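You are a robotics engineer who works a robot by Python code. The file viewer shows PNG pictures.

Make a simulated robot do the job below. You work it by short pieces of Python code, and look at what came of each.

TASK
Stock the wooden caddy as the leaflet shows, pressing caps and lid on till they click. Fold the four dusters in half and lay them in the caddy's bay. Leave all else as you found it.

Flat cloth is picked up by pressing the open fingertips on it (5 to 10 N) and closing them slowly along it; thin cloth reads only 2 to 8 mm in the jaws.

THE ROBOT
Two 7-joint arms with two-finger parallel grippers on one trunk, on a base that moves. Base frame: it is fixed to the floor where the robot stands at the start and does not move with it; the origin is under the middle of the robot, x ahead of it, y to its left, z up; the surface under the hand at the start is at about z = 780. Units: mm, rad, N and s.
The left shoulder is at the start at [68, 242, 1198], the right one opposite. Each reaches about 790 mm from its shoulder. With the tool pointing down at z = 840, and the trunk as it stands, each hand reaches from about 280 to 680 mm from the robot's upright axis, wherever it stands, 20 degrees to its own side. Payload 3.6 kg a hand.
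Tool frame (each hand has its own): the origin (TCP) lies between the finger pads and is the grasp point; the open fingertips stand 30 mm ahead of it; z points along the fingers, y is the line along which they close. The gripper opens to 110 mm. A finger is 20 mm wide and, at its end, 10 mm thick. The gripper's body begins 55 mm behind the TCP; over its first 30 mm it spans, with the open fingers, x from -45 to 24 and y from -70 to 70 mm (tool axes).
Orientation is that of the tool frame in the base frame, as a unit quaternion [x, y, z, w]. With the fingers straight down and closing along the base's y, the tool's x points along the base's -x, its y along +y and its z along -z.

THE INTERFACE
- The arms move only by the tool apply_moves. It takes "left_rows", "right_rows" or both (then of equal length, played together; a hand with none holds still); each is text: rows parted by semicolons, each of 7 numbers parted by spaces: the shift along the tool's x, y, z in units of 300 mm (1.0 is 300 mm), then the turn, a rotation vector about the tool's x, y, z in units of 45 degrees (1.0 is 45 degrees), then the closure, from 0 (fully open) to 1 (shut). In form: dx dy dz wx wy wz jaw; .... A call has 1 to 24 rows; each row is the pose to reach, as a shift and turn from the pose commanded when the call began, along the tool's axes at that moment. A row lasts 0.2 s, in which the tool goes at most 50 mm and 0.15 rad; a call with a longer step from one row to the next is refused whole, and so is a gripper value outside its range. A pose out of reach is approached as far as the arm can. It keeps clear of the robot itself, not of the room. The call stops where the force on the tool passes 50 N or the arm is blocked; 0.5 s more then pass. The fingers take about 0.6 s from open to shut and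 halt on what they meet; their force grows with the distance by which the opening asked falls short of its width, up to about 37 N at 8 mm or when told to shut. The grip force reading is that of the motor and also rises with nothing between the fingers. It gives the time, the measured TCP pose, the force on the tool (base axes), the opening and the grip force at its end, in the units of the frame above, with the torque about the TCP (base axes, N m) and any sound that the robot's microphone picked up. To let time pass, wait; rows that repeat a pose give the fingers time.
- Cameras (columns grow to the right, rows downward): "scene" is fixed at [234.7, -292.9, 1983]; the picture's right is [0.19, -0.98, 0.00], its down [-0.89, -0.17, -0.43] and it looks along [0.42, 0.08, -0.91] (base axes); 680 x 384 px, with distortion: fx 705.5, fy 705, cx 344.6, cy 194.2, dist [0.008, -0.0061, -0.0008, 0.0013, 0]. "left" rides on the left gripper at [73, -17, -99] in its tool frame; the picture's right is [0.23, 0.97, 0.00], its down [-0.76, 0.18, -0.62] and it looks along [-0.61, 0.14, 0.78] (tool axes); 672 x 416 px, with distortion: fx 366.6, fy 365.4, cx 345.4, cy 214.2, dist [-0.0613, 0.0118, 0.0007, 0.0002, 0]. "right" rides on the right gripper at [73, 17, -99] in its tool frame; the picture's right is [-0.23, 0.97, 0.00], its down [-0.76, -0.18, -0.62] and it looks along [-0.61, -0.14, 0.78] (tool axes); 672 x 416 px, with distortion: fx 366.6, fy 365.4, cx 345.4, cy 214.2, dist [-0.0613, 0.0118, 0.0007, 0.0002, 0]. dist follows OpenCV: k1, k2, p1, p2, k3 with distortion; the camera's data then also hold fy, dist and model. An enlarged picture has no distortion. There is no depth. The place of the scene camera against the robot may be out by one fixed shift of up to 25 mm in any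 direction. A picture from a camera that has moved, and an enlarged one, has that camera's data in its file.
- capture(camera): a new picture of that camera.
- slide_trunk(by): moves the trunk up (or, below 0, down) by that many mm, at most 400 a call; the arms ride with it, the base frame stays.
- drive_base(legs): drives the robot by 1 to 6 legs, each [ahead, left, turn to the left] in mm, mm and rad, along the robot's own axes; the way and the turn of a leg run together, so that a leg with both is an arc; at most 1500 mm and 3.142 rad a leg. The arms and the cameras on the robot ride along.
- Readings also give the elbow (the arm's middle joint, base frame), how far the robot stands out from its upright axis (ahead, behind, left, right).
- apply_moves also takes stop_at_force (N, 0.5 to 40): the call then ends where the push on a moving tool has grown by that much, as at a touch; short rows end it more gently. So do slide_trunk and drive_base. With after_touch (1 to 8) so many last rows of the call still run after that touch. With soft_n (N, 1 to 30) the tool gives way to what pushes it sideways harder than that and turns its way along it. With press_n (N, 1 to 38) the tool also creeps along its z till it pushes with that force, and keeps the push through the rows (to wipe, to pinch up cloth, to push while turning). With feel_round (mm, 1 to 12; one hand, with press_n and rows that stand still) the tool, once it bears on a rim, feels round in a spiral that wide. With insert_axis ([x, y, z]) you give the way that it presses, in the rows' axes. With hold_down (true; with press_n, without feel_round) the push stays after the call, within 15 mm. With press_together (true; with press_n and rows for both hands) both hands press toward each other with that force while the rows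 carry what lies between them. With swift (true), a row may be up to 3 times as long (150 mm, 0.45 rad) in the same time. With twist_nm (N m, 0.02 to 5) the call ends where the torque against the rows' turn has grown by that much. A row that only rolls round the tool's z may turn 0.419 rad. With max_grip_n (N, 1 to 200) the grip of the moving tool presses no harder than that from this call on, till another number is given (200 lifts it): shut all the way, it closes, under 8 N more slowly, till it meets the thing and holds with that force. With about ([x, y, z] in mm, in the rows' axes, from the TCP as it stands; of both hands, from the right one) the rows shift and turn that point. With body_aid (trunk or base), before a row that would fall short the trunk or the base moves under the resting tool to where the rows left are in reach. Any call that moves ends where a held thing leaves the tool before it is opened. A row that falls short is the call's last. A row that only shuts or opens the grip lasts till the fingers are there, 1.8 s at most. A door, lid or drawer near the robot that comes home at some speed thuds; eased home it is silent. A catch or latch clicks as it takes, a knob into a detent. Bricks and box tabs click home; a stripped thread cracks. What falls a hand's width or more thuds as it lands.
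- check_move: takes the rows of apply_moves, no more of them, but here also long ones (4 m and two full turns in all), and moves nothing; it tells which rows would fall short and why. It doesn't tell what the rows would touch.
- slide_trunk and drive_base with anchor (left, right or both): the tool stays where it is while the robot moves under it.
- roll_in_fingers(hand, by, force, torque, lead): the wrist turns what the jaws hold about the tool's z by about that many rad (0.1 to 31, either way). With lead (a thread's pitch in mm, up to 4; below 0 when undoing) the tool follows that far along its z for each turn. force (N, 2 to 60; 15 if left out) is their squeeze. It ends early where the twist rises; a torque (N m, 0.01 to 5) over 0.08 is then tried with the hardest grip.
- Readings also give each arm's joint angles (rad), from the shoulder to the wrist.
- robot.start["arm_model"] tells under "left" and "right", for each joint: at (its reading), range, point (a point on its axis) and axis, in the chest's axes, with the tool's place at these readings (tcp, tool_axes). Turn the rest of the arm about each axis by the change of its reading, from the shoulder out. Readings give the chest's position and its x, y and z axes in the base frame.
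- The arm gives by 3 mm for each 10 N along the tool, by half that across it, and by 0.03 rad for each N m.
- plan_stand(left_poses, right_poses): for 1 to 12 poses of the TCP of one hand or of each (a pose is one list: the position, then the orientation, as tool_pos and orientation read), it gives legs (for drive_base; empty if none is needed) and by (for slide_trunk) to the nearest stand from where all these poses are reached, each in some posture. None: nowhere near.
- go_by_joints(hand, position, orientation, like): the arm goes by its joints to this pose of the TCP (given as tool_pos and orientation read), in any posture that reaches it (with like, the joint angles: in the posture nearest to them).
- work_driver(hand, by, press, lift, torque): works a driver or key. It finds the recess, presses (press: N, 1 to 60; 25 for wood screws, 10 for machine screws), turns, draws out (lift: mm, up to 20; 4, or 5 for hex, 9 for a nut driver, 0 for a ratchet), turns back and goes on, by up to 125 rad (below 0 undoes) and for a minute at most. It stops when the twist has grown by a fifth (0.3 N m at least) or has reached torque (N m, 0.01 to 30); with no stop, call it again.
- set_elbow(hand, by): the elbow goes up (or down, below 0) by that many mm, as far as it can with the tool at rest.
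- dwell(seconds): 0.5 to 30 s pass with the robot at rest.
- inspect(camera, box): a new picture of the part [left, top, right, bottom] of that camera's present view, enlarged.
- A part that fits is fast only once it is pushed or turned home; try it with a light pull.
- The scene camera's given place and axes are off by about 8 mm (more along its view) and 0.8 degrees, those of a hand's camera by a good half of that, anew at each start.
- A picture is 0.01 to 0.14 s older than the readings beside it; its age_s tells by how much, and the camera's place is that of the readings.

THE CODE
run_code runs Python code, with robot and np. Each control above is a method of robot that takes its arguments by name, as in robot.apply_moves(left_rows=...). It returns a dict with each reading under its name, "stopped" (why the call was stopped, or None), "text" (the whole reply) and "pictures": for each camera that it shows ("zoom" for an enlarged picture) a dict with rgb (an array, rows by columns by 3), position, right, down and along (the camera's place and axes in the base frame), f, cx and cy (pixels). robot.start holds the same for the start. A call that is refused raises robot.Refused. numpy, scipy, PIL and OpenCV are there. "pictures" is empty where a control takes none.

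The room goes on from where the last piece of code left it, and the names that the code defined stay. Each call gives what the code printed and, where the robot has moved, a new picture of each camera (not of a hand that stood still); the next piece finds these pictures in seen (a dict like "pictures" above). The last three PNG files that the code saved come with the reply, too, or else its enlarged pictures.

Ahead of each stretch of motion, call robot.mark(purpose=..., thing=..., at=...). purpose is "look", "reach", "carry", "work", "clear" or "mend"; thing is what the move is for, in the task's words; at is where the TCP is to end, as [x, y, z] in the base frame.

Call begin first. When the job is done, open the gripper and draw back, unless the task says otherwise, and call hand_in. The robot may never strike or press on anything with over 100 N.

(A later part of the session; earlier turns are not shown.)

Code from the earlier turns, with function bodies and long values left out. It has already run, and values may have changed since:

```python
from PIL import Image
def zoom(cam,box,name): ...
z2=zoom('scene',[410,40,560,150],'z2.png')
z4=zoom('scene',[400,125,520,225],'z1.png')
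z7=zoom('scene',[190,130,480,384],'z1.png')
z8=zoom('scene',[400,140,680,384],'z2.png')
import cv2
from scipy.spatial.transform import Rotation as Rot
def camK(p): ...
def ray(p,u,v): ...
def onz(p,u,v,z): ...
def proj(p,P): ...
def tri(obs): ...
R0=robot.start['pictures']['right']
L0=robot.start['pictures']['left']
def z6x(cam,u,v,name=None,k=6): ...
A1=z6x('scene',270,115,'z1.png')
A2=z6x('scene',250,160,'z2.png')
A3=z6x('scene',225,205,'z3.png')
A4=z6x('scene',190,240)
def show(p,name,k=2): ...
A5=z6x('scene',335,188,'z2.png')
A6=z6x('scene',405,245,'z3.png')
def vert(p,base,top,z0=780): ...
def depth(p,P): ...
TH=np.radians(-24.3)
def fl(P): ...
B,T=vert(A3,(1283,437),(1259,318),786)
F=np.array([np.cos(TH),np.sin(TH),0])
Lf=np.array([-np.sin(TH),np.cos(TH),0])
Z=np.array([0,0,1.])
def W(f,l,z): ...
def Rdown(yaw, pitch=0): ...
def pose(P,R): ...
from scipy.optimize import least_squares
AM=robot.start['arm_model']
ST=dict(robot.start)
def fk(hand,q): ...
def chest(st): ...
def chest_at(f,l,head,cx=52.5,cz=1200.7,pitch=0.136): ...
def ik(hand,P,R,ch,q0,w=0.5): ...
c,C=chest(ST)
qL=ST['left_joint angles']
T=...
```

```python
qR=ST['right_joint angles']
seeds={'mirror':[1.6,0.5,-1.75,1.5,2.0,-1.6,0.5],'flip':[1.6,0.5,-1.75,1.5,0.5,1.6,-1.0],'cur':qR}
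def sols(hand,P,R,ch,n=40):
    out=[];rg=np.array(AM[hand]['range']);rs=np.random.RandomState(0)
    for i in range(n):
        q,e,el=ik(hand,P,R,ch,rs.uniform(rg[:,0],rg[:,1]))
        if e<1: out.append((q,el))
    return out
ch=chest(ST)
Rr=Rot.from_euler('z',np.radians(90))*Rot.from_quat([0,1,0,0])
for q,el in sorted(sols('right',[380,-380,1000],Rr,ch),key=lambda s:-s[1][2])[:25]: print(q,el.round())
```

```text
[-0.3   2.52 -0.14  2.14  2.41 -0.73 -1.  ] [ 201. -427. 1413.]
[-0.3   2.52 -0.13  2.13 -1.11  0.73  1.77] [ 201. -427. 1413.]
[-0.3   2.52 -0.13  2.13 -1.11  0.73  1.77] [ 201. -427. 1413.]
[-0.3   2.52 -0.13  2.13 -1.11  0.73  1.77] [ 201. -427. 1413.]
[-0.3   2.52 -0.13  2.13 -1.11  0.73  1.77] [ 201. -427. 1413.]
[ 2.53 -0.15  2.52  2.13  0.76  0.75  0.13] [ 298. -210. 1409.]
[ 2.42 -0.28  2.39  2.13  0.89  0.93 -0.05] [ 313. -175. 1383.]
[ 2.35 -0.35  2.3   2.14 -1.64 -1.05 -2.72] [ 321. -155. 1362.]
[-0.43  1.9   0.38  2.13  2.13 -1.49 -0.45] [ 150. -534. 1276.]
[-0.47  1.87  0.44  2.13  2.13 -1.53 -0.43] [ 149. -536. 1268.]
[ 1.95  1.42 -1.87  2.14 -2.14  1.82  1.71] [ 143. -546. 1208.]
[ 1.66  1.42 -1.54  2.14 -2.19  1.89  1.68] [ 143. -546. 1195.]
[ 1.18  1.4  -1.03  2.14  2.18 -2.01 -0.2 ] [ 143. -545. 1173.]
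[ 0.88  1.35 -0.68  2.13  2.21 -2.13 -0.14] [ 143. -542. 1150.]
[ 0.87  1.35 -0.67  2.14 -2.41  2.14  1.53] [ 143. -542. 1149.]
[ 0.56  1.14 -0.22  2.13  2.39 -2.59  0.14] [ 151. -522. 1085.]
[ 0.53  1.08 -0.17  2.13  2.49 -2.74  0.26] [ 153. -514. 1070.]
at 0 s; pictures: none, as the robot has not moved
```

```python
def upd(r):
    global ST
    for k,v in r.items():
        if k not in('pictures','text'): ST[k]=v
    return r
def brief(r,hands=('left',)):
    print('t',r.get('clock'),'stopped:',r.get('stopped'))
    for h in hands:
        P=np.array(r[h+'_tool_pos']);print(' ',h,'pos',P,'fl',fl(P),'F',r[h+'_force'],'T',r[h+'_wrist_torque'],'gap',r[h+'_finger_gap'],'grip',r[h+'_grasp_force'],'q',r[h+'_joint angles'])
P=[400,-370,1000]
q,e,el=ik('right',P,Rr,ch,[1.6,1.35,-1.5,2.1,2.1,-1.85,-0.25]);print(q,e,el)
robot.mark(purpose='look',thing='room for the base at the table',at=P)
r=upd(robot.go_by_joints(hand='right',position=P,orientation=list(Rr.as_quat()),like=list(map(float,q))))
print(r['text'])
```

```text
[ 1.62  1.35 -1.51  2.08  2.16 -1.9  -0.23] 0.00011810593928813156 [ 165.21 -539.37 1192.1 ]
clock: 6.2
left_tool_pos: [409.3, 33.4, 965.4]
left_orientation: [0.0, 1.0, -0.002, -0.001]
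left_force: [0.2, 0.1, 0.0]
left_wrist_torque: [-0.02, 0.03, 0.0]
left_finger_gap: 110.2
left_grasp_force: 0.0
left_joint angles: [1.782, 0.328, -1.792, 1.881, 2.066, -1.621, 2.028]
left_elbow: [372.0, 315.1, 1215.1]
right_tool_pos: [400.8, -370.4, 999.3]
right_orientation: [-0.706, 0.708, 0.0, 0.001]
right_force: [0.0, -0.1, 0.1]
right_wrist_torque: [0.0, 0.01, 0.0]
right_finger_gap: 110.2
right_grasp_force: 0.1
right_joint angles: [1.531, 1.347, -1.403, 2.073, 2.159, -1.927, -0.222]
right_elbow: [165.0, -540.0, 1187.0]
trunk travel left (down, up): [-314.0, 449.0]
robot x, y, heading: [-3.3, 1.3, -0.004]
stands out: [470.0, 280.0, 370.0, 610.0]
chest position: [49.0, 0.1, 1201.1]
chest axes: [[0.9908, 0.0, -0.1352], [0.0, 1.0, 0.0001], [0.1352, -0.0001, 0.9908]]
at 6 s; pictures: scene, right
```

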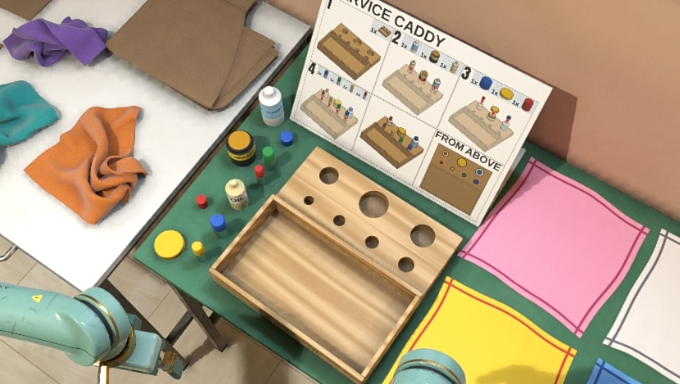

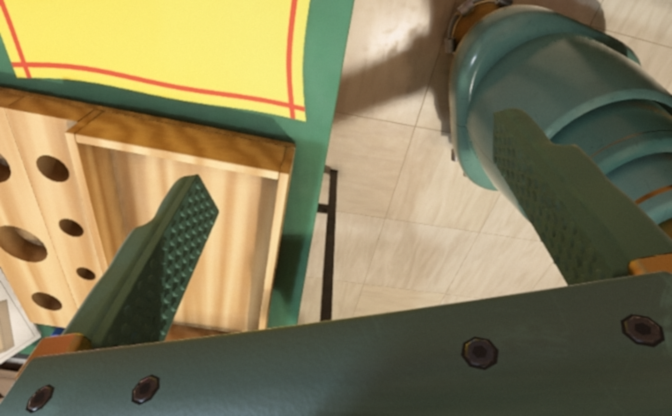

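```python
R1=seen['right'];S1=seen['scene']
zb=robot.inspect(camera='right',box=[300,0,672,260])['pictures']['zoom'];show(zb,'z1.png')
for n,(u,v) in dict(front1=(450,100),front2=(462,178),wheel=(452,20),fr3=(492,190)).items():
    print(n,[onz(R1,u,v,z).round() for z in (0,100,200,300)])
for n,(u,v) in dict(tr1=(470,110),tr2=(500,190),tr3=(550,130),tr4=(620,200)).items():
    print(n,[onz(R1,u,v,z).round() for z in (300,400,500,600,700)])
print('edge',[fl(onz(R1,u,v,780)) for u,v in ((353,3),(299,320))])
print('leg',[fl(onz(R1,u,v,0)) for u,v in ((334,171),)])
print('yellow',[fl(onz(R1,u,v,780)) for u,v in ((305,121),(17,77))])
```

```text
front1 [array([165.,  45.,   0.]), array([185.,   1., 100.]), array([205., -44., 200.]), array([225., -88., 300.])]
front2 [array([140., 347.,   0.]), array([162., 275., 100.]), array([185., 204., 200.]), array([207., 132., 300.])]
wheel [array([ 145., -184.,    0.]), array([ 167., -208.,  100.]), array([ 188., -232.,  200.]), array([ 210., -255.,  300.])]
fr3 [array([ 33., 426.,   0.]), array([ 65., 347., 100.]), array([ 97., 268., 200.]), array([129., 189., 300.])]
tr1 [array([181., -54., 300.]), array([ 207., -103.,  400.]), array([ 232., -151.,  500.]), array([ 257., -200.,  600.]), array([ 283., -249.,  700.])]
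tr2 [array([108., 194., 300.]), array([142., 114., 400.]), array([177.,  34., 500.]), array([211., -46., 600.]), array([ 246., -125.,  700.])]
tr3 [array([ -8.,  39., 300.]), array([ 41., -21., 400.]), array([ 90., -82., 500.]), array([ 139., -142.,  600.]), array([ 188., -202.,  700.])]
tr4 [array([-229.,  305.,  300.]), array([-152.,  212.,  400.]), array([-75., 118., 500.]), array([  1.,  24., 600.]), array([ 78., -70., 700.])]
edge [array([ 517.52, -202.22]), array([511.08, 212.89])]
leg [array([439.25, 434.73])]
yellow [array([541.11, -97.27]), array([800.59, -93.5 ])]
at 6 s; pictures: z1.png
```

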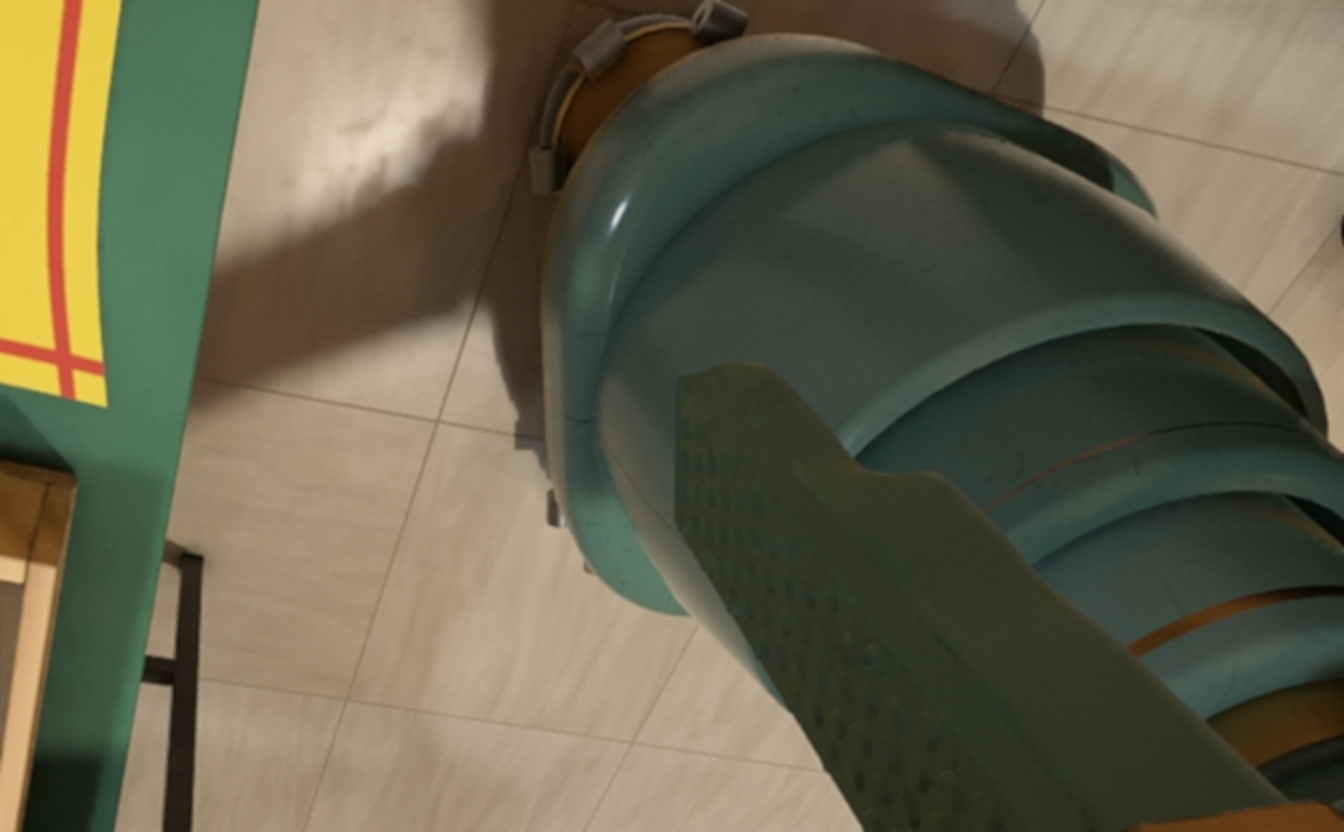

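```python
def drive_to(f,l,head,**kw):
    x,y,h=ST['robot x, y, heading']
    G=W(f,l,0)[:2];th=TH+np.radians(head)-h
    d=np.array([[np.cos(h),np.sin(h)],[-np.sin(h),np.cos(h)]])@(G-[x,y])
    V=np.eye(2) if abs(th)<1e-4 else np.array([[np.sin(th),-(1-np.cos(th))],[1-np.cos(th),np.sin(th)]])/th
    v=np.linalg.solve(V,d)
    r=upd(robot.drive_base(legs=[[float(v[0]),float(v[1]),float(th)]],**kw))
    x,y,h=ST['robot x, y, heading'];print('base at',fl([x,y]),np.degrees(h-TH))
    return r
robot.mark(purpose='reach',thing='bottles for the caddy',at=list(W(660,47,965)))
r=drive_to(250,45,-5)
print(r['text'])
```

```text
base at [259.05  47.62] -4.462481315567324
clock: 10.0
left_tool_pos: [632.9, -229.6, 965.0]
left_orientation: [0.247, 0.969, -0.001, -0.002]
left_force: [0.0, 0.3, 0.3]
left_wrist_torque: [-0.04, 0.01, 0.01]
left_finger_gap: 110.2
left_grasp_force: 0.1
left_joint angles: [1.782, 0.328, -1.792, 1.88, 2.066, -1.621, 2.028]
left_elbow: [735.2, 36.0, 1215.0]
right_tool_pos: [431.8, -579.7, 999.1]
right_orientation: [-0.509, 0.861, 0.0, 0.001]
right_force: [-0.1, 0.0, 0.2]
right_wrist_torque: [0.01, -0.01, 0.01]
right_finger_gap: 110.2
right_grasp_force: 0.0
right_joint angles: [1.531, 1.347, -1.403, 2.077, 2.159, -1.929, -0.218]
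right_elbow: [142.9, -614.9, 1186.9]
trunk travel left (down, up): [-315.0, 449.0]
robot x, y, heading: [255.7, -63.2, -0.502]
stands out: [470.0, 330.0, 370.0, 610.0]
chest position: [300.5, -86.8, 1201.2]
chest axes: [[0.87, -0.474, -0.1357], [0.4785, 0.8781, 0.0002], [0.119, -0.0651, 0.9907]]
at 10 s; pictures: scene, right, left
```

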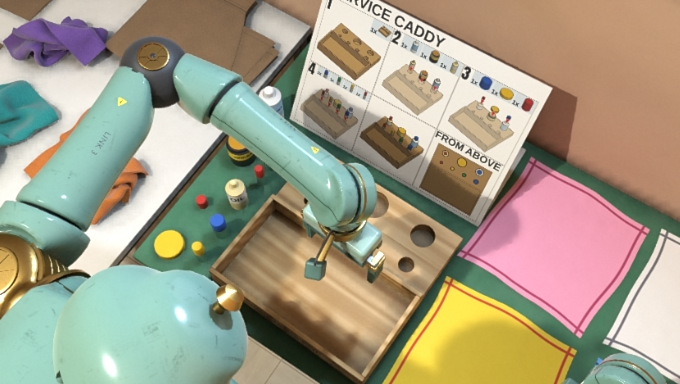

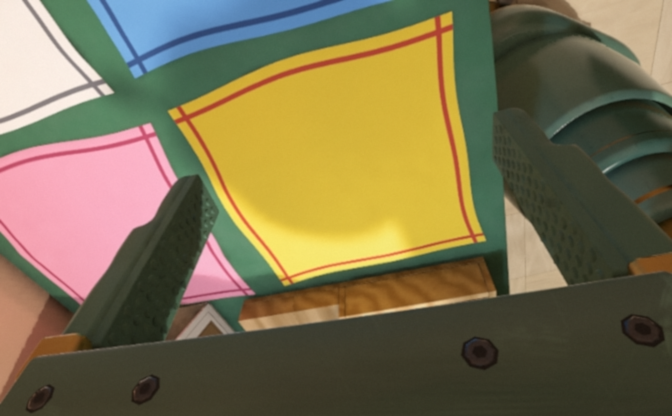

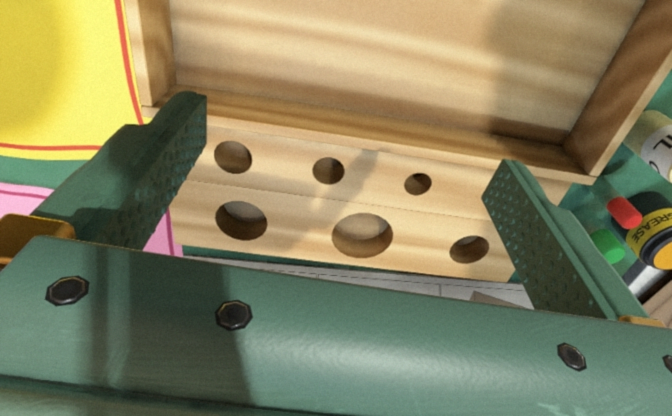

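```python
L2=seen['left'];R2=seen['right'];S2=seen['scene']
def tool(st,h): return np.array(st[h+'_tool_pos'],float),Rot.from_quat(st[h+'_orientation'])
def zc(cam,u,v,k,name=None,s=2):
    p=z6x(cam,u,v,None,k)
    if cam!='scene': p['tool']=tool(ST,cam);p['gap']=ST[cam+'_finger_gap']
    p['cam']=cam
    if name: show(p,name,s)
    return p
B1=zc('left',350,200,2,'z1.png')
B2=zc('left',185,120,6,'z2.png')
B3=zc('left',510,185,6,'z3.png')
P,R=tool(ST,'left')
print(R.inv().apply(B1['position']-P),[R.inv().apply(B1[k]) for k in('right','down','along')])
print(repr(B1['right']*1000),B1['f'],B1['cx'],B1['cy'])
for b in (B2,B3):
    print([(x,y,(2*proj(b,P+R.apply([x,y,30]))[0]).round()) for x in(-10,10) for y in (-65,-55.1,55.1,65)])
```

```text
[ 73.55 -17.66 -98.9 ] [array([0.23, 0.97, 0.  ]), array([-0.76,  0.18, -0.62]), array([-0.61,  0.14,  0.78])]
array([266.4, 963.9,  -2.5]) 717.4 326.6 236.9
[(-10, -65, array([664., 793.])), (-10, -55.1, array([956., 850.])), (-10, 55.1, array([3872., 1420.])), (-10, 65, array([4107., 1466.])), (10, -65, array([635., 249.])), (10, -55.1, array([955., 317.])), (10, 55.1, array([4107.,  988.])), (10, 65, array([4358., 1042.]))]
[(-10, -65, array([-3155.,    31.])), (-10, -55.1, array([-2858.,    89.])), (-10, 55.1, array([ 97., 667.])), (-10, 65, array([335., 713.])), (10, -65, array([-3183.,  -521.])), (10, -55.1, array([-2860.,  -452.])), (10, 55.1, array([335., 229.])), (10, 65, array([590., 283.]))]
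at 10 s; pictures: z1.png, z2.png, z3.png
```

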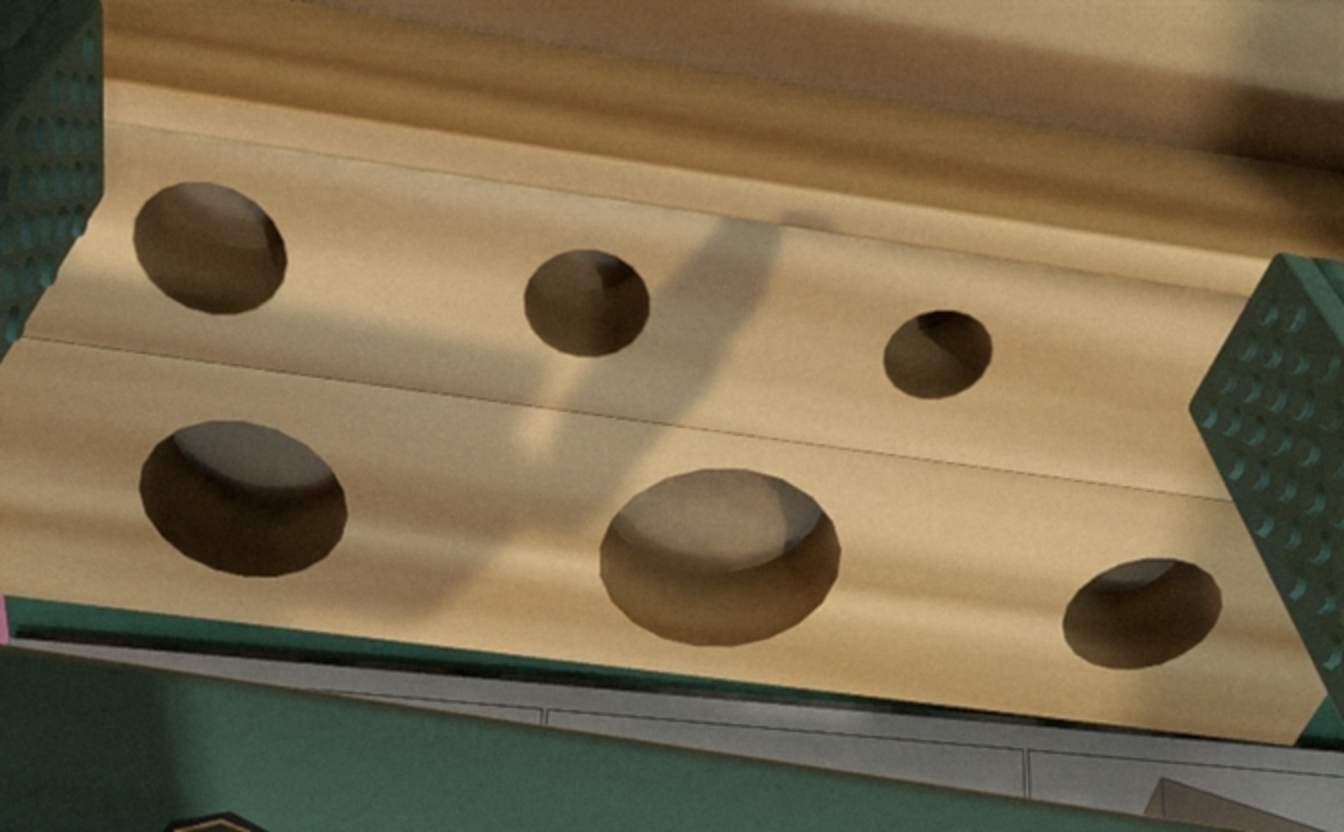

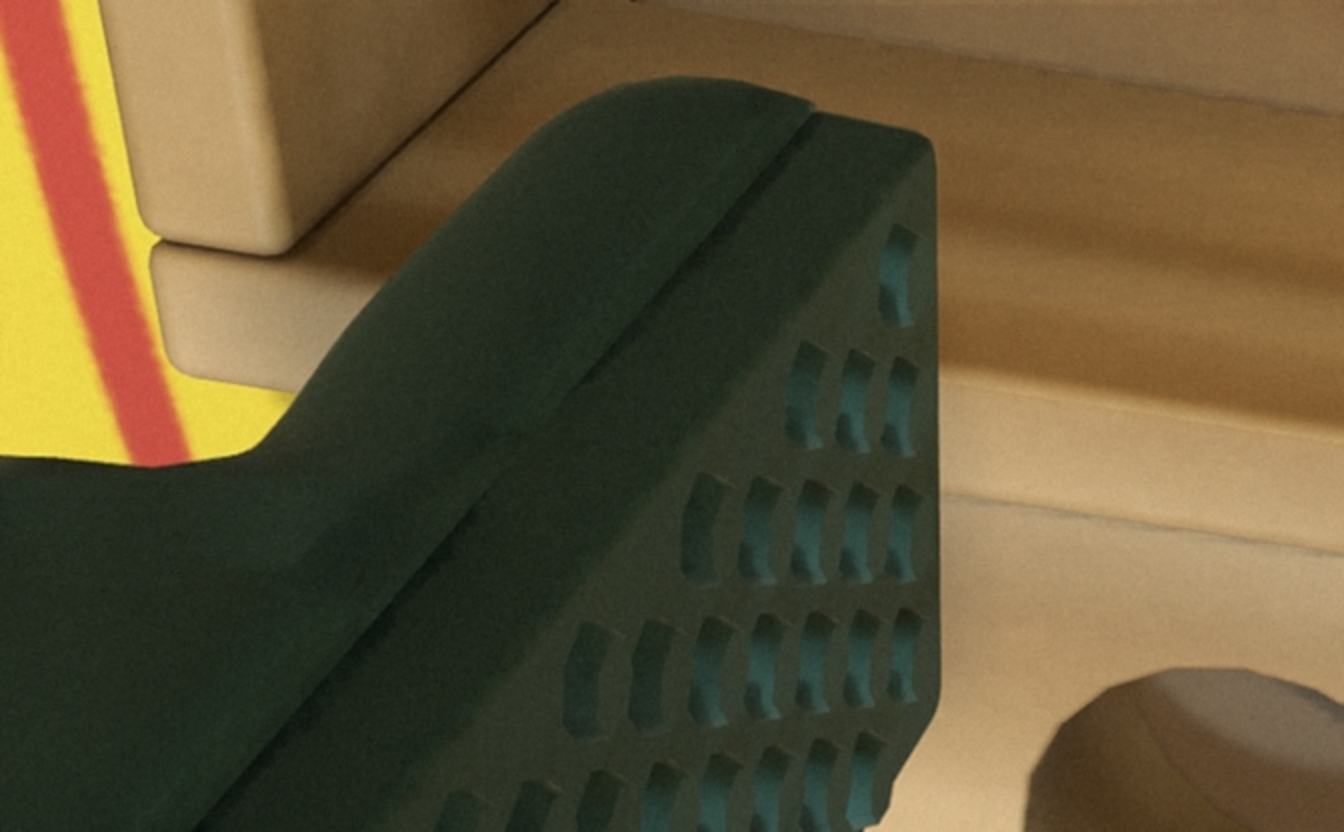

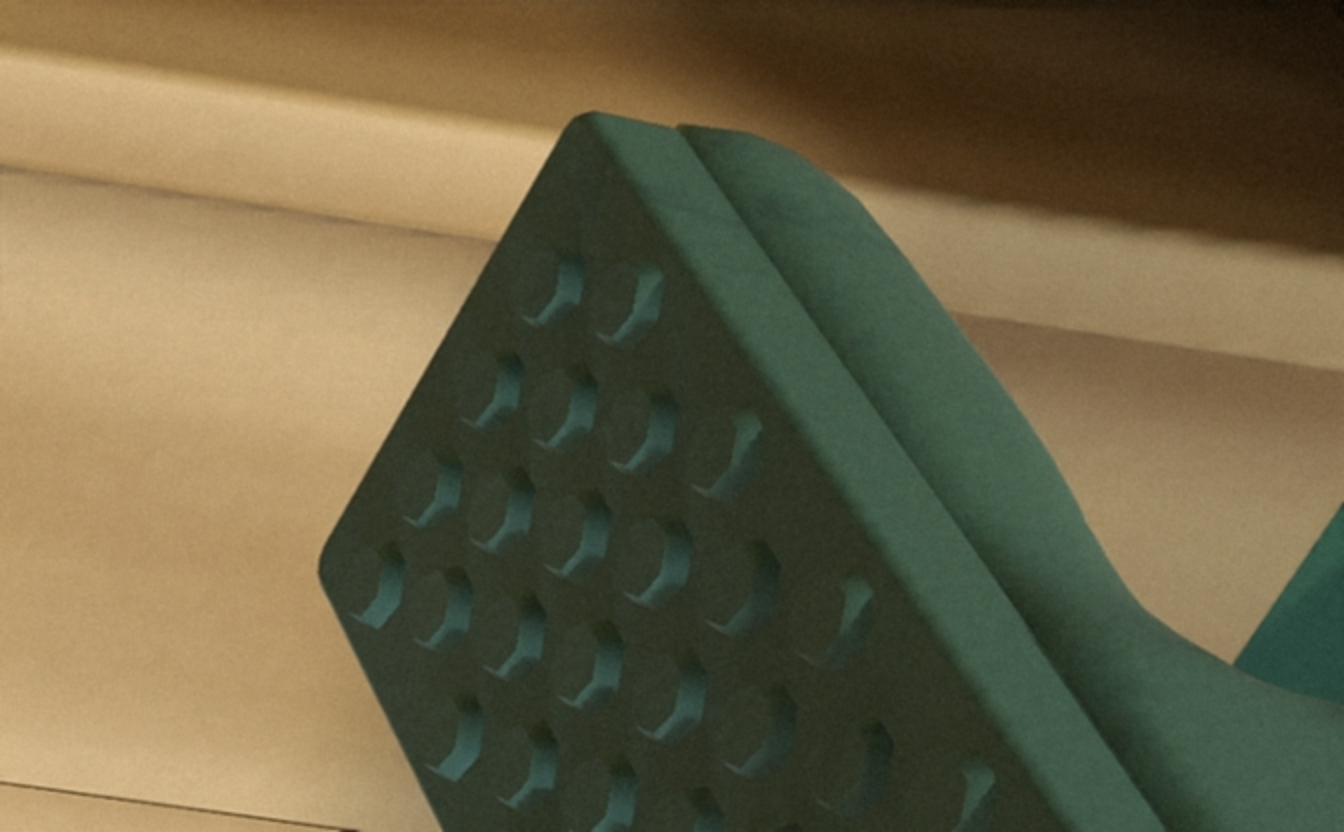

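```python
from scipy.ndimage import map_coordinates,gaussian_filter
from PIL import ImageDraw
def ell_from(pts):
    return cv2.fitEllipse(np.array(pts,np.float32))
def snap(p,pts,nrm,w,sig=1.0,pol=None):
    im=gaussian_filter(p['rgb'].astype(float),(sig,sig,0));s=np.arange(-w,w+.01,0.25);out=[];st=[]
    H,Wd=im.shape[:2]
    for q,n in zip(pts,nrm):
        t=np.array([-n[1],n[0]]);prof=0
        if not(w+2<q[0]<Wd-w-3 and w+2<q[1]<H-w-3): out.append([np.nan]*2);st.append(0);continue
        for o in(-1,0,1):
            xy=q+o*t+s[:,None]*n
            prof=prof+np.stack([map_coordinates(im[...,c],[xy[:,1],xy[:,0]],order=1) for c in range(3)],1)/3
        g=np.gradient(prof,axis=0)*4
        m=np.linalg.norm(g,axis=1) if pol is None else g@np.array(pol,float)/np.linalg.norm(pol)
        i=int(np.argmax(m));lo,hi=max(i-5,0),min(i+6,len(s));ww=np.clip(m[lo:hi]-0.6*m[i],0,None)
        out.append(q+n*((ww@s[lo:hi])/(ww.sum()+1e-9)));st.append(m[i])
    return np.array(out),np.array(st)
def circ_edge(p,u,v,z,r,arc=(0,360),w=8,pol=None,N=72,minst=2.5):
    # circle (horizontal, height z in told frame) whose centre is near pixel u,v; arc in picture degrees (0=right, 90=down)
    C=onz(p,u,v,z);a=np.linspace(0,2*np.pi,N,endpoint=False)
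    for it,ww in enumerate((w,max(w/2,3),2.5)):
        X=C+r*np.c_[np.cos(a),np.sin(a),0*a];uv=proj(p,X);cu=proj(p,C)[0]
        t=np.roll(uv,-1,0)-np.roll(uv,1,0);n=np.c_[t[:,1],-t[:,0]];n/=np.linalg.norm(n,axis=1)[:,None]
        n*=np.sign(((uv-cu)*n).sum(1))[:,None]
        ang=np.degrees(np.arctan2(*(uv-cu).T[::-1]))
        arcs=arc if isinstance(arc,list) else [arc]
        k=np.any([((ang-A[0])%360)<=(A[1]-A[0]) for A in arcs],0)
        e,st=snap(p,uv[k],n[k],ww,pol=pol);ok=np.isfinite(e[:,0])&(st>minst);e=e[ok]
        Q=np.array([onz(p,*x,z)[:2] for x in e]);sc=depth(p,C)/p['f']
        s=least_squares(lambda x:(np.linalg.norm(Q-x[:2],axis=1)-x[2])/sc,np.r_[C[:2],r],loss='cauchy',f_scale=0.7)
        C=np.r_[s.x[:2],z];r=s.x[2]
    good=np.abs(s.fun)<1.5
    p.setdefault('marks',[]).append(e[good])
    return e[good],C,r,float(np.sqrt(np.mean(s.fun[good]**2)))
def showm(p,name,k=2,extra=None):
    im=Image.fromarray(p['rgb']).resize((int(p['rgb'].shape[1]*k),int(p['rgb'].shape[0]*k)),Image.BICUBIC);d=ImageDraw.Draw(im)
    for col,L in (((255,0,255),p.get('marks',[])),((0,255,255),extra or [])):
        for e in L:
            for x,y in (np.array(e)+.5)*k: d.ellipse([x-1.2,y-1.2,x+1.2,y+1.2],fill=col)
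    im.save(name)
OBS=[];VIEWS={}
def norm_xy(p,e):
    K,d,R,c=camK(p);return cv2.undistortPoints(np.array(e,float).reshape(-1,1,2),K,d)[:,0]
def addc(view,p,name,u,v,z,r,quiet=False,**kw):
    e,C,r,rms=circ_edge(p,u,v,z,r,**kw)
    VIEWS.setdefault(view,dict(cam=p.get('cam','scene'),c=camK(p)[3],R=Rot.from_matrix(camK(p)[2]).as_matrix()))
    OBS[:]=[o for o in OBS if not(o[0]==view and o[1]==name)]
    OBS.append((view,name,norm_xy(p,e),p['f']))
    if not quiet: print(view,name,len(e),'fl',fl(C),'d',round(2*r,2),'rms',round(rms,2))
HR=dict(h1=18.3,h2=27.3,h3=22.3,p1=9.4,p2=10.5,p3=12.4,p4=14.4)
for n,(u,v) in dict(h1=(1142,614),h2=(720,557),h3=(243,499),p1=(938,354),p2=(587,303),p3=(210,248)).items(): pass
L2full=dict(L2);L2full['cam']='left'
print({n:fl(onz(L2,u,v,815)) for n,(u,v) in dict(a=(233,157),b=(329,170),c=(418,184),d=(241,220),e=(362,235),f=(469,250)).items()})
```

```text
{'a': array([749.01, -25.96]), 'b': array([749.38,  49.32]), 'c': array([751.25, 122.61]), 'd': array([812.36, -20.98]), 'e': array([813.04,  87.61]), 'f': array([816.06, 191.05])}
at 10 s; pictures: none, as the robot has not moved
```

```python
HC={'p4':(233,157),'p3':(329,170),'p2':(418,184),'h3':(241,220),'h2':(362,235),'h1':(469,250)}
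for n,(u,v) in HC.items():
    b=zc('left',u,v,5);uv=proj(b,onz(L2,u,v,815))[0]
    addc('L2',b,n,*uv,815,HR[n]*1.03,w=14,pol=(1,1,0.6))
for p,n,c in ((A5,'h1',(608,235)),(A5,'h2',(1145,581)),(A5,'p1',(366,534)),(A6,'h3',(893,272)),(A6,'p3',(284,349)),(A6,'p4',(694,619))):
    addc('S',p,n,c[0]/2,c[1]/2,818,HR[n],w=5,pol=(1,1,.6))
addc('S',z7,'p2',346,136,818,HR['p2'],w=3,pol=(1,1,.6))
# parts in the scene camera
addc('S',A1,'cleaner.b',723/2,410/2,780,21.3,arc=(0,170),w=4)
addc('S',A1,'cleaner.s',679.5/2,157/2,856,21.1,arc=[(10,170),(190,225),(310,350)],w=2.5)
addc('S',A1,'bluecap.b',884/2,697/2,780,12.5,arc=(0,170),w=3)
addc('S',A2,'grease.t',550/2,146/2,837.7,20.2,w=4)
addc('S',A2,'grease.b',602/2,322/2,780,25.8,arc=(0,160),w=4)
addc('S',A2,'green.t',894/2,277/2,840,9.6,arc=(0,180),w=3)
addc('S',A2,'red.t',781/2,483/2,840,6.6,arc=(0,180),w=3)
addc('S',A3,'oil.b',852/2,345/2,780,17.2,arc=(0,160),w=4)
addc('S',A3,'redcap.b',418/2,380/2,780,9.7,arc=(0,160),w=3)
addc('S',A4,'blue.t',1003/2,145/2,840,11.5,arc=(0,180),w=3)
addc('S',A4,'yellow.t',761/2,456/2,841,8,arc=(0,180),w=3)
addc('S',A4,'lid.b',444/2,458/2,780,26.7,arc=(0,130),w=3)
showm(A1,'z1.png');showm(A2,'z2.png');showm(A4,'z3.png')
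```

```text
L2 p4 72 fl [749.64 -25.95] d 29.77 rms 0.4
L2 p3 72 fl [750.51  48.95] d 25.51 rms 0.34
L2 p2 72 fl [751.41 122.45] d 22.32 rms 0.38
L2 h3 71 fl [813.93 -20.77] d 45.86 rms 0.61
L2 h2 68 fl [814.99  88.16] d 55.83 rms 0.73
L2 h1 72 fl [816.02 191.19] d 37.18 rms 0.58
S h1 72 fl [796.82 190.06] d 36.44 rms 0.2
S h2 72 fl [796.02  89.66] d 54.41 rms 0.33
S p1 72 fl [734.44 190.53] d 18.73 rms 0.13
S h3 72 fl [795.3  -15.68] d 44.45 rms 0.25
S p3 72 fl [733.4   51.14] d 24.79 rms 0.14
S p4 72 fl [732.87 -21.15] d 28.79 rms 0.19
S p2 72 fl [734.03 122.91] d 21.25 rms 0.05
S cleaner.b 34 fl [854.15 367.59] d 42.34 rms 0.09
S cleaner.s 47 fl [853.84 367.64] d 42.28 rms 0.15
S bluecap.b 25 fl [825.93 312.55] d 25.1 rms 0.1
S grease.t 72 fl [752.75 363.79] d 40.32 rms 0.08
S grease.b 23 fl [752.26 362.89] d 51.69 rms 0.43
S green.t 36 fl [764.12 304.78] d 19.09 rms 0.08
S red.t 33 fl [726.16 296.98] d 13.21 rms 0.08
S oil.b 30 fl [670.84 307.35] d 34.25 rms 0.11
S redcap.b 32 fl [627.   358.76] d 19.06 rms 0.06
S blue.t 35 fl [603.31 293.46] d 23.14 rms 0.09
S yellow.t 31 fl [545.3  290.67] d 16.28 rms 0.13
S lid.b 25 fl [528.73 354.48] d 53.22 rms 0.13
at 10 s; pictures: z1.png, z2.png, z3.png
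```

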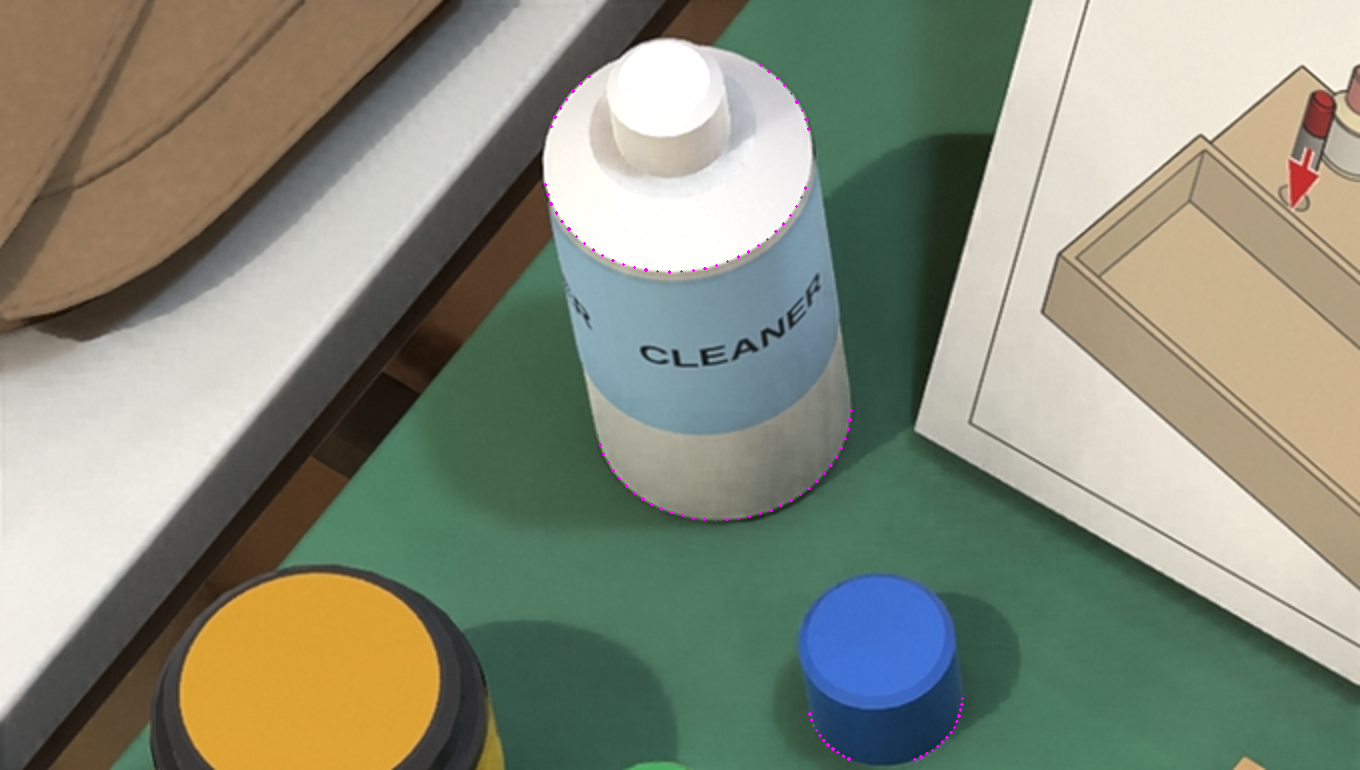

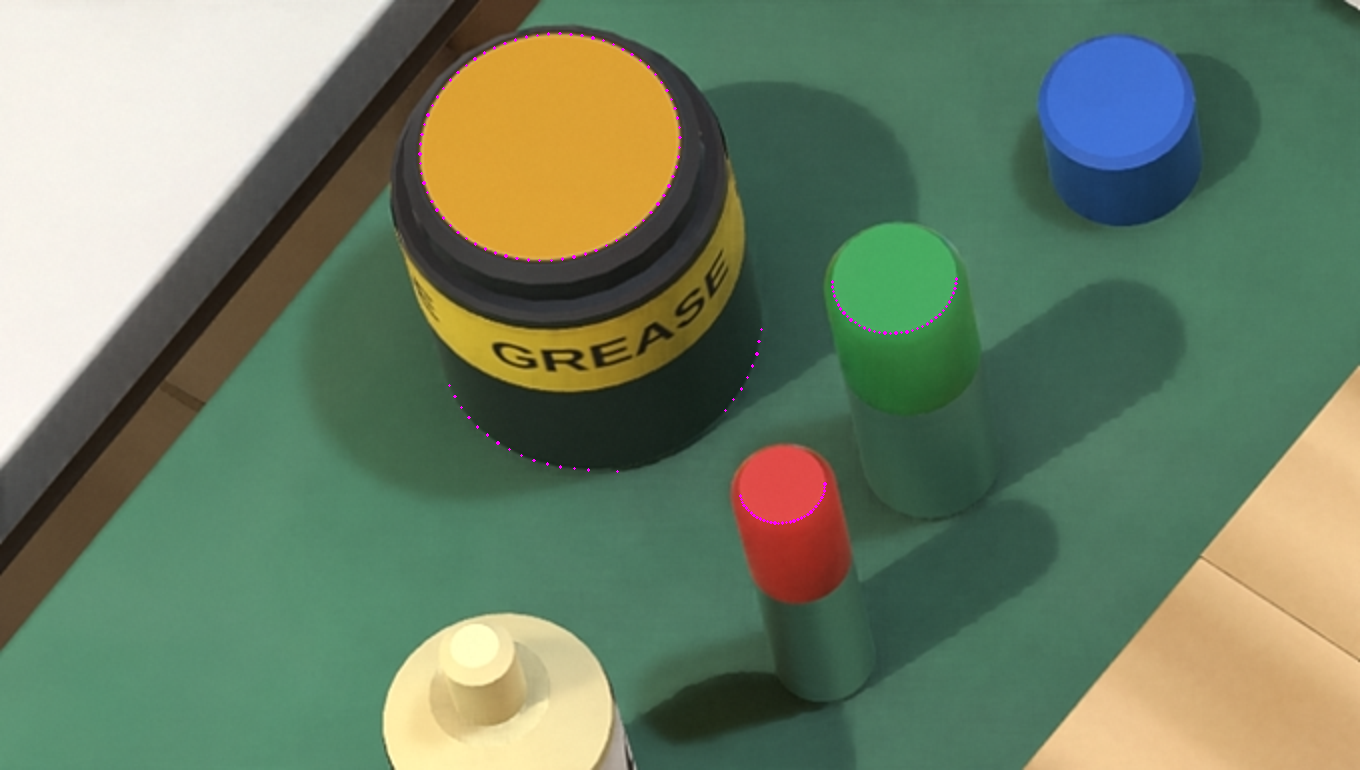

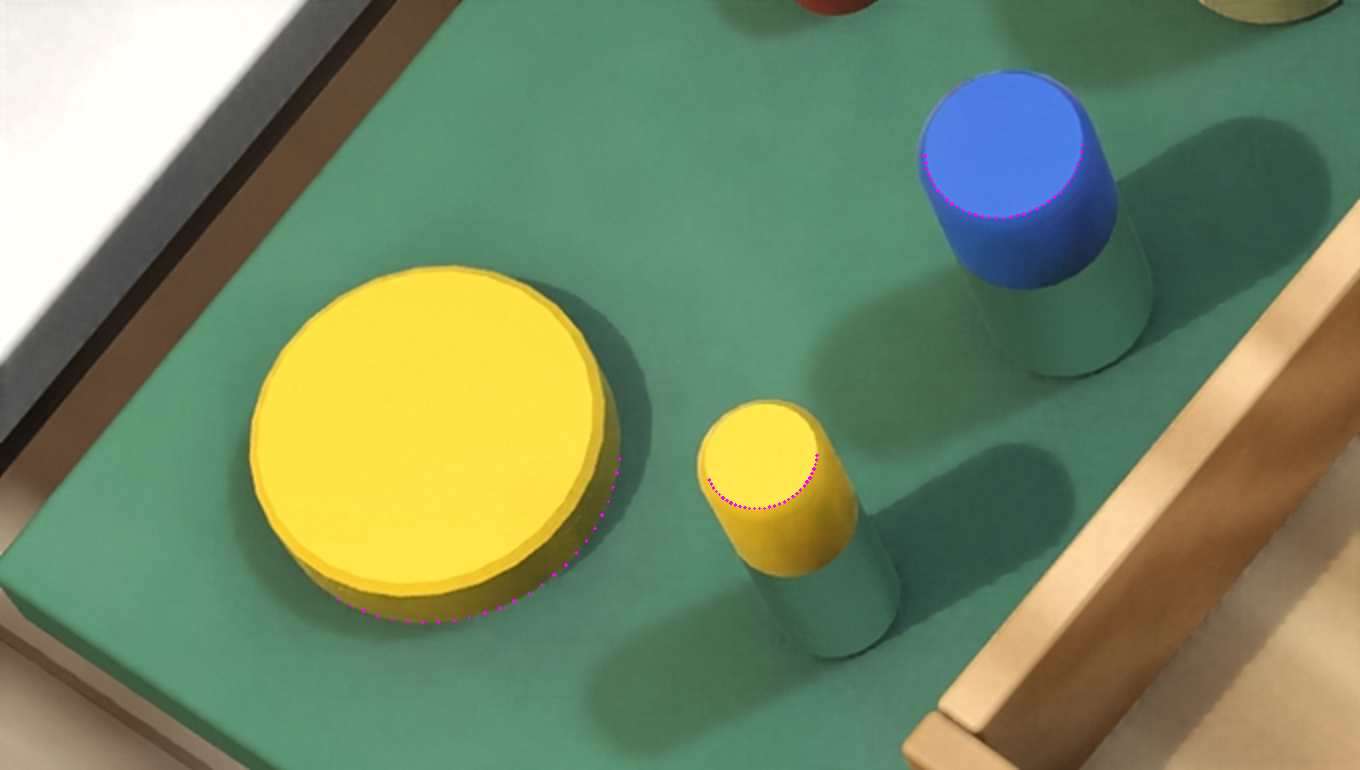

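```python
from scipy.spatial.transform import Slerp
CMD={h:tool(ST,h) for h in('left','right')};JAW={'left':0.,'right':0.}
def jaw(g): return float(np.clip(1-g/110.2,0,1))
def dense(P0,pts,rad=35):
    V=[np.array(P0,float)]+[np.array(p,float) for p in pts];out=[V[0]]
    for i in range(1,len(V)):
        if i<len(V)-1:
            a,b=V[i]-V[i-1],V[i+1]-V[i];la,lb=np.linalg.norm(a),np.linalg.norm(b)
            ra=min(rad,la*(0.5 if i>1 else 0.8));rb=min(rad,lb*(0.5 if i<len(V)-2 else 0.8))
            A=V[i]-a/max(la,1e-9)*ra;B=V[i]+b/max(lb,1e-9)*rb
            out+=list(np.linspace(out[-1],A,12)[1:])
            out+=[(1-t)**2*A+2*t*(1-t)*V[i]+t*t*B for t in np.linspace(0,1,12)[1:]]
        else: out+=list(np.linspace(out[-1],V[i],12)[1:])
    out=np.array(out);s=np.r_[0,np.cumsum(np.linalg.norm(np.diff(out,axis=0),axis=1))]
    return out,s
def prof(n):
    w=np.ones(n)
    if n>=3: w[0]=w[-1]=0.5
    if n>=6: w[0]=w[-1]=0.35;w[1]=w[-2]=0.75
    return np.cumsum(w)/w.sum()
def nrows(L,ang,step):
    for n in range(1,60):
        m=np.diff(np.r_[0,prof(n)]).max()
        if L*m<=step and ang*m<=0.14: return n
def path(hand,pts,R=None,gap=None,step=46,rad=35,n=None,jt=(0,1),rt=(0,1)):
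    P0,R0=CMD[hand];R=R0 if R is None else R
    D,s=dense(P0,pts,rad);ang=(R0.inv()*R).magnitude()
    n=n or nrows(s[-1],ang/(rt[1]-rt[0]),step);u=prof(n);j0=JAW[hand];j1=j0 if gap is None else jaw(gap)
    sl=Slerp([0,1],Rot.concatenate([R0,R]));out=[]
    for t in u:
        P=np.array([np.interp(t*s[-1],s,D[:,k]) for k in range(3)]) if s[-1]>1e-6 else P0
        out.append((P,sl(np.clip((t-rt[0])/(rt[1]-rt[0]),0,1)),j0+(j1-j0)*np.clip((t-jt[0])/(jt[1]-jt[0]),0,1)))
    return out
def rows(hand,seq):
    P0,R0=CMD[hand];L=[]
    for P,R,j in seq:
        d=R0.inv().apply(P-P0)/300;w=(R0.inv()*R).as_rotvec()/(np.pi/4)
        L.append(' '.join('%.5f'%x for x in (*d,*w,j)))
    return '; '.join(L)
def play(seqs,quiet=False,**kw):
    r=upd(robot.apply_moves(**{h+'_rows':rows(h,s) for h,s in seqs.items()},**kw))
    for h,s in seqs.items():
        JAW[h]=s[-1][2];m=tool(ST,h)
        if r['stopped'] or kw.get('press_n') or np.linalg.norm(m[0]-s[-1][0])>4: CMD[h]=m
        else: CMD[h]=(s[-1][0],s[-1][1])
    if not quiet:
        brief(r,tuple(seqs))
        for h,s in seqs.items(): print('   off target',np.array(ST[h+'_tool_pos'])-s[-1][0],'rot',np.degrees((tool(ST,h)[1]*s[-1][1].inv()).as_rotvec()))
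        for ln in r['text'].split('\n'):
            if not ln.split(':')[0] in ST or 'sound' in ln: print('   >',ln)
    return r
def mv(hand,pts,R=None,gap=None,step=46,rad=35,n=None,jt=(0,1),rt=(0,1),**kw):
    return play({hand:path(hand,pts,R,gap,step,rad,n,jt,rt)},**kw)
RY=Rdown(-20)
s=path('left',[W(778,240,955),W(850,365,945)],RY,70)
print(robot.check_move(left_rows=rows('left',s))['text'])
robot.mark(purpose='reach',thing='cleaner bottle',at=list(W(850,365,945)))
r=mv('left',[W(778,240,955)],RY,70)
```

```text
every row is in reach
t 11.9 stopped: None
  left pos [ 806.8 -100.2  955.1] fl [776.55 240.69] F [0.0, -0.2, 0.1] T [0.01, 0.01, 0.0] gap 69.8 grip 0.0 q [1.686, 0.791, -1.712, 1.726, 2.046, -1.698, 1.183]
   off target [-1.04  1.22  0.1 ] rot [-0.19 -0.17  0.14]
at 12 s; pictures: scene, left
```

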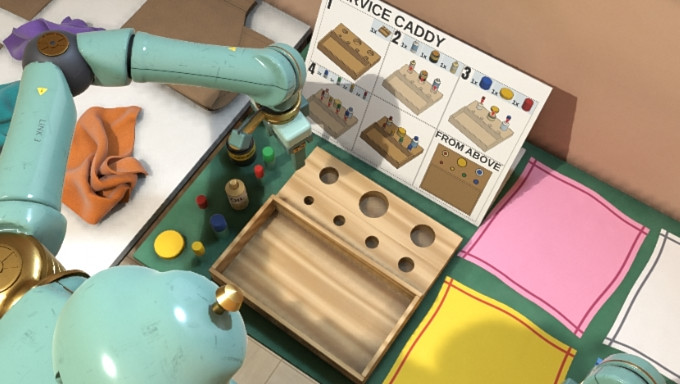

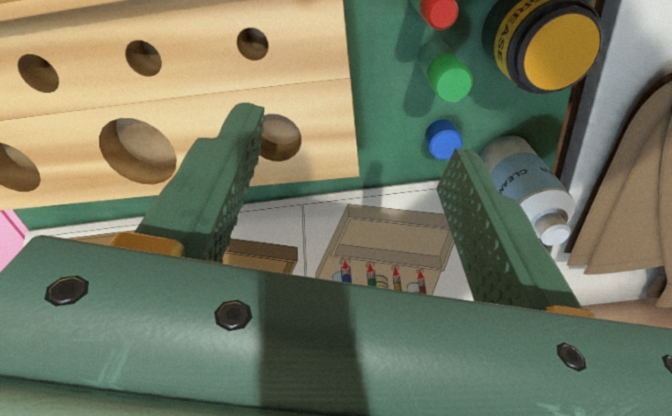

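```python
L3=seen['left']
for n,(u,v) in {'p3':(38,73),'p2':(143,58),'p1':(252,44),'h2':(138,150)}.items():
    b=zc('left',u,v,4);uv=proj(b,onz(L3,u,v,818))[0]
    addc('L3',b,n,*uv,818,HR[n]*1.02,w=14,pol=(1,1,0.6))
b=zc('left',277,137,5);uv=proj(b,onz(L3,277,137,818))[0];addc('L3',b,'h1',*uv,818,18.5,w=14,pol=(1,1,.6),arc=(-100,100))
b1=zc('left',520,60,3)
uv=proj(b1,onz(L3,561,50,840))[0];addc('L3',b1,'grease.t',*uv,840,20.3,w=10,pol=(-1,-.6,0))
uv=proj(b1,onz(L3,455,84,843))[0];addc('L3',b1,'green.t',*uv,843,9.6,w=5,arc=(150,290))
showm(b1,'z1.png')
C2=zc('left',245,125,6,'z2.png');C3=zc('left',462,175,6,'z3.png')
```

```text
L3 p3 72 fl [748.48  40.78] d 25.71 rms 0.34
L3 p2 72 fl [749.59 115.18] d 22.51 rms 0.35
L3 p1 72 fl [750.65 185.96] d 19.35 rms 0.31
L3 h2 70 fl [813.5   80.69] d 56.4 rms 0.67
L3 h1 40 fl [814.82 184.98] d 37.52 rms 0.52
L3 grease.t 72 fl [769.94 363.48] d 41.56 rms 0.26
L3 green.t 27 fl [781.17 302.63] d 19.61 rms 0.13
at 12 s; pictures: z1.png, z2.png, z3.png
```

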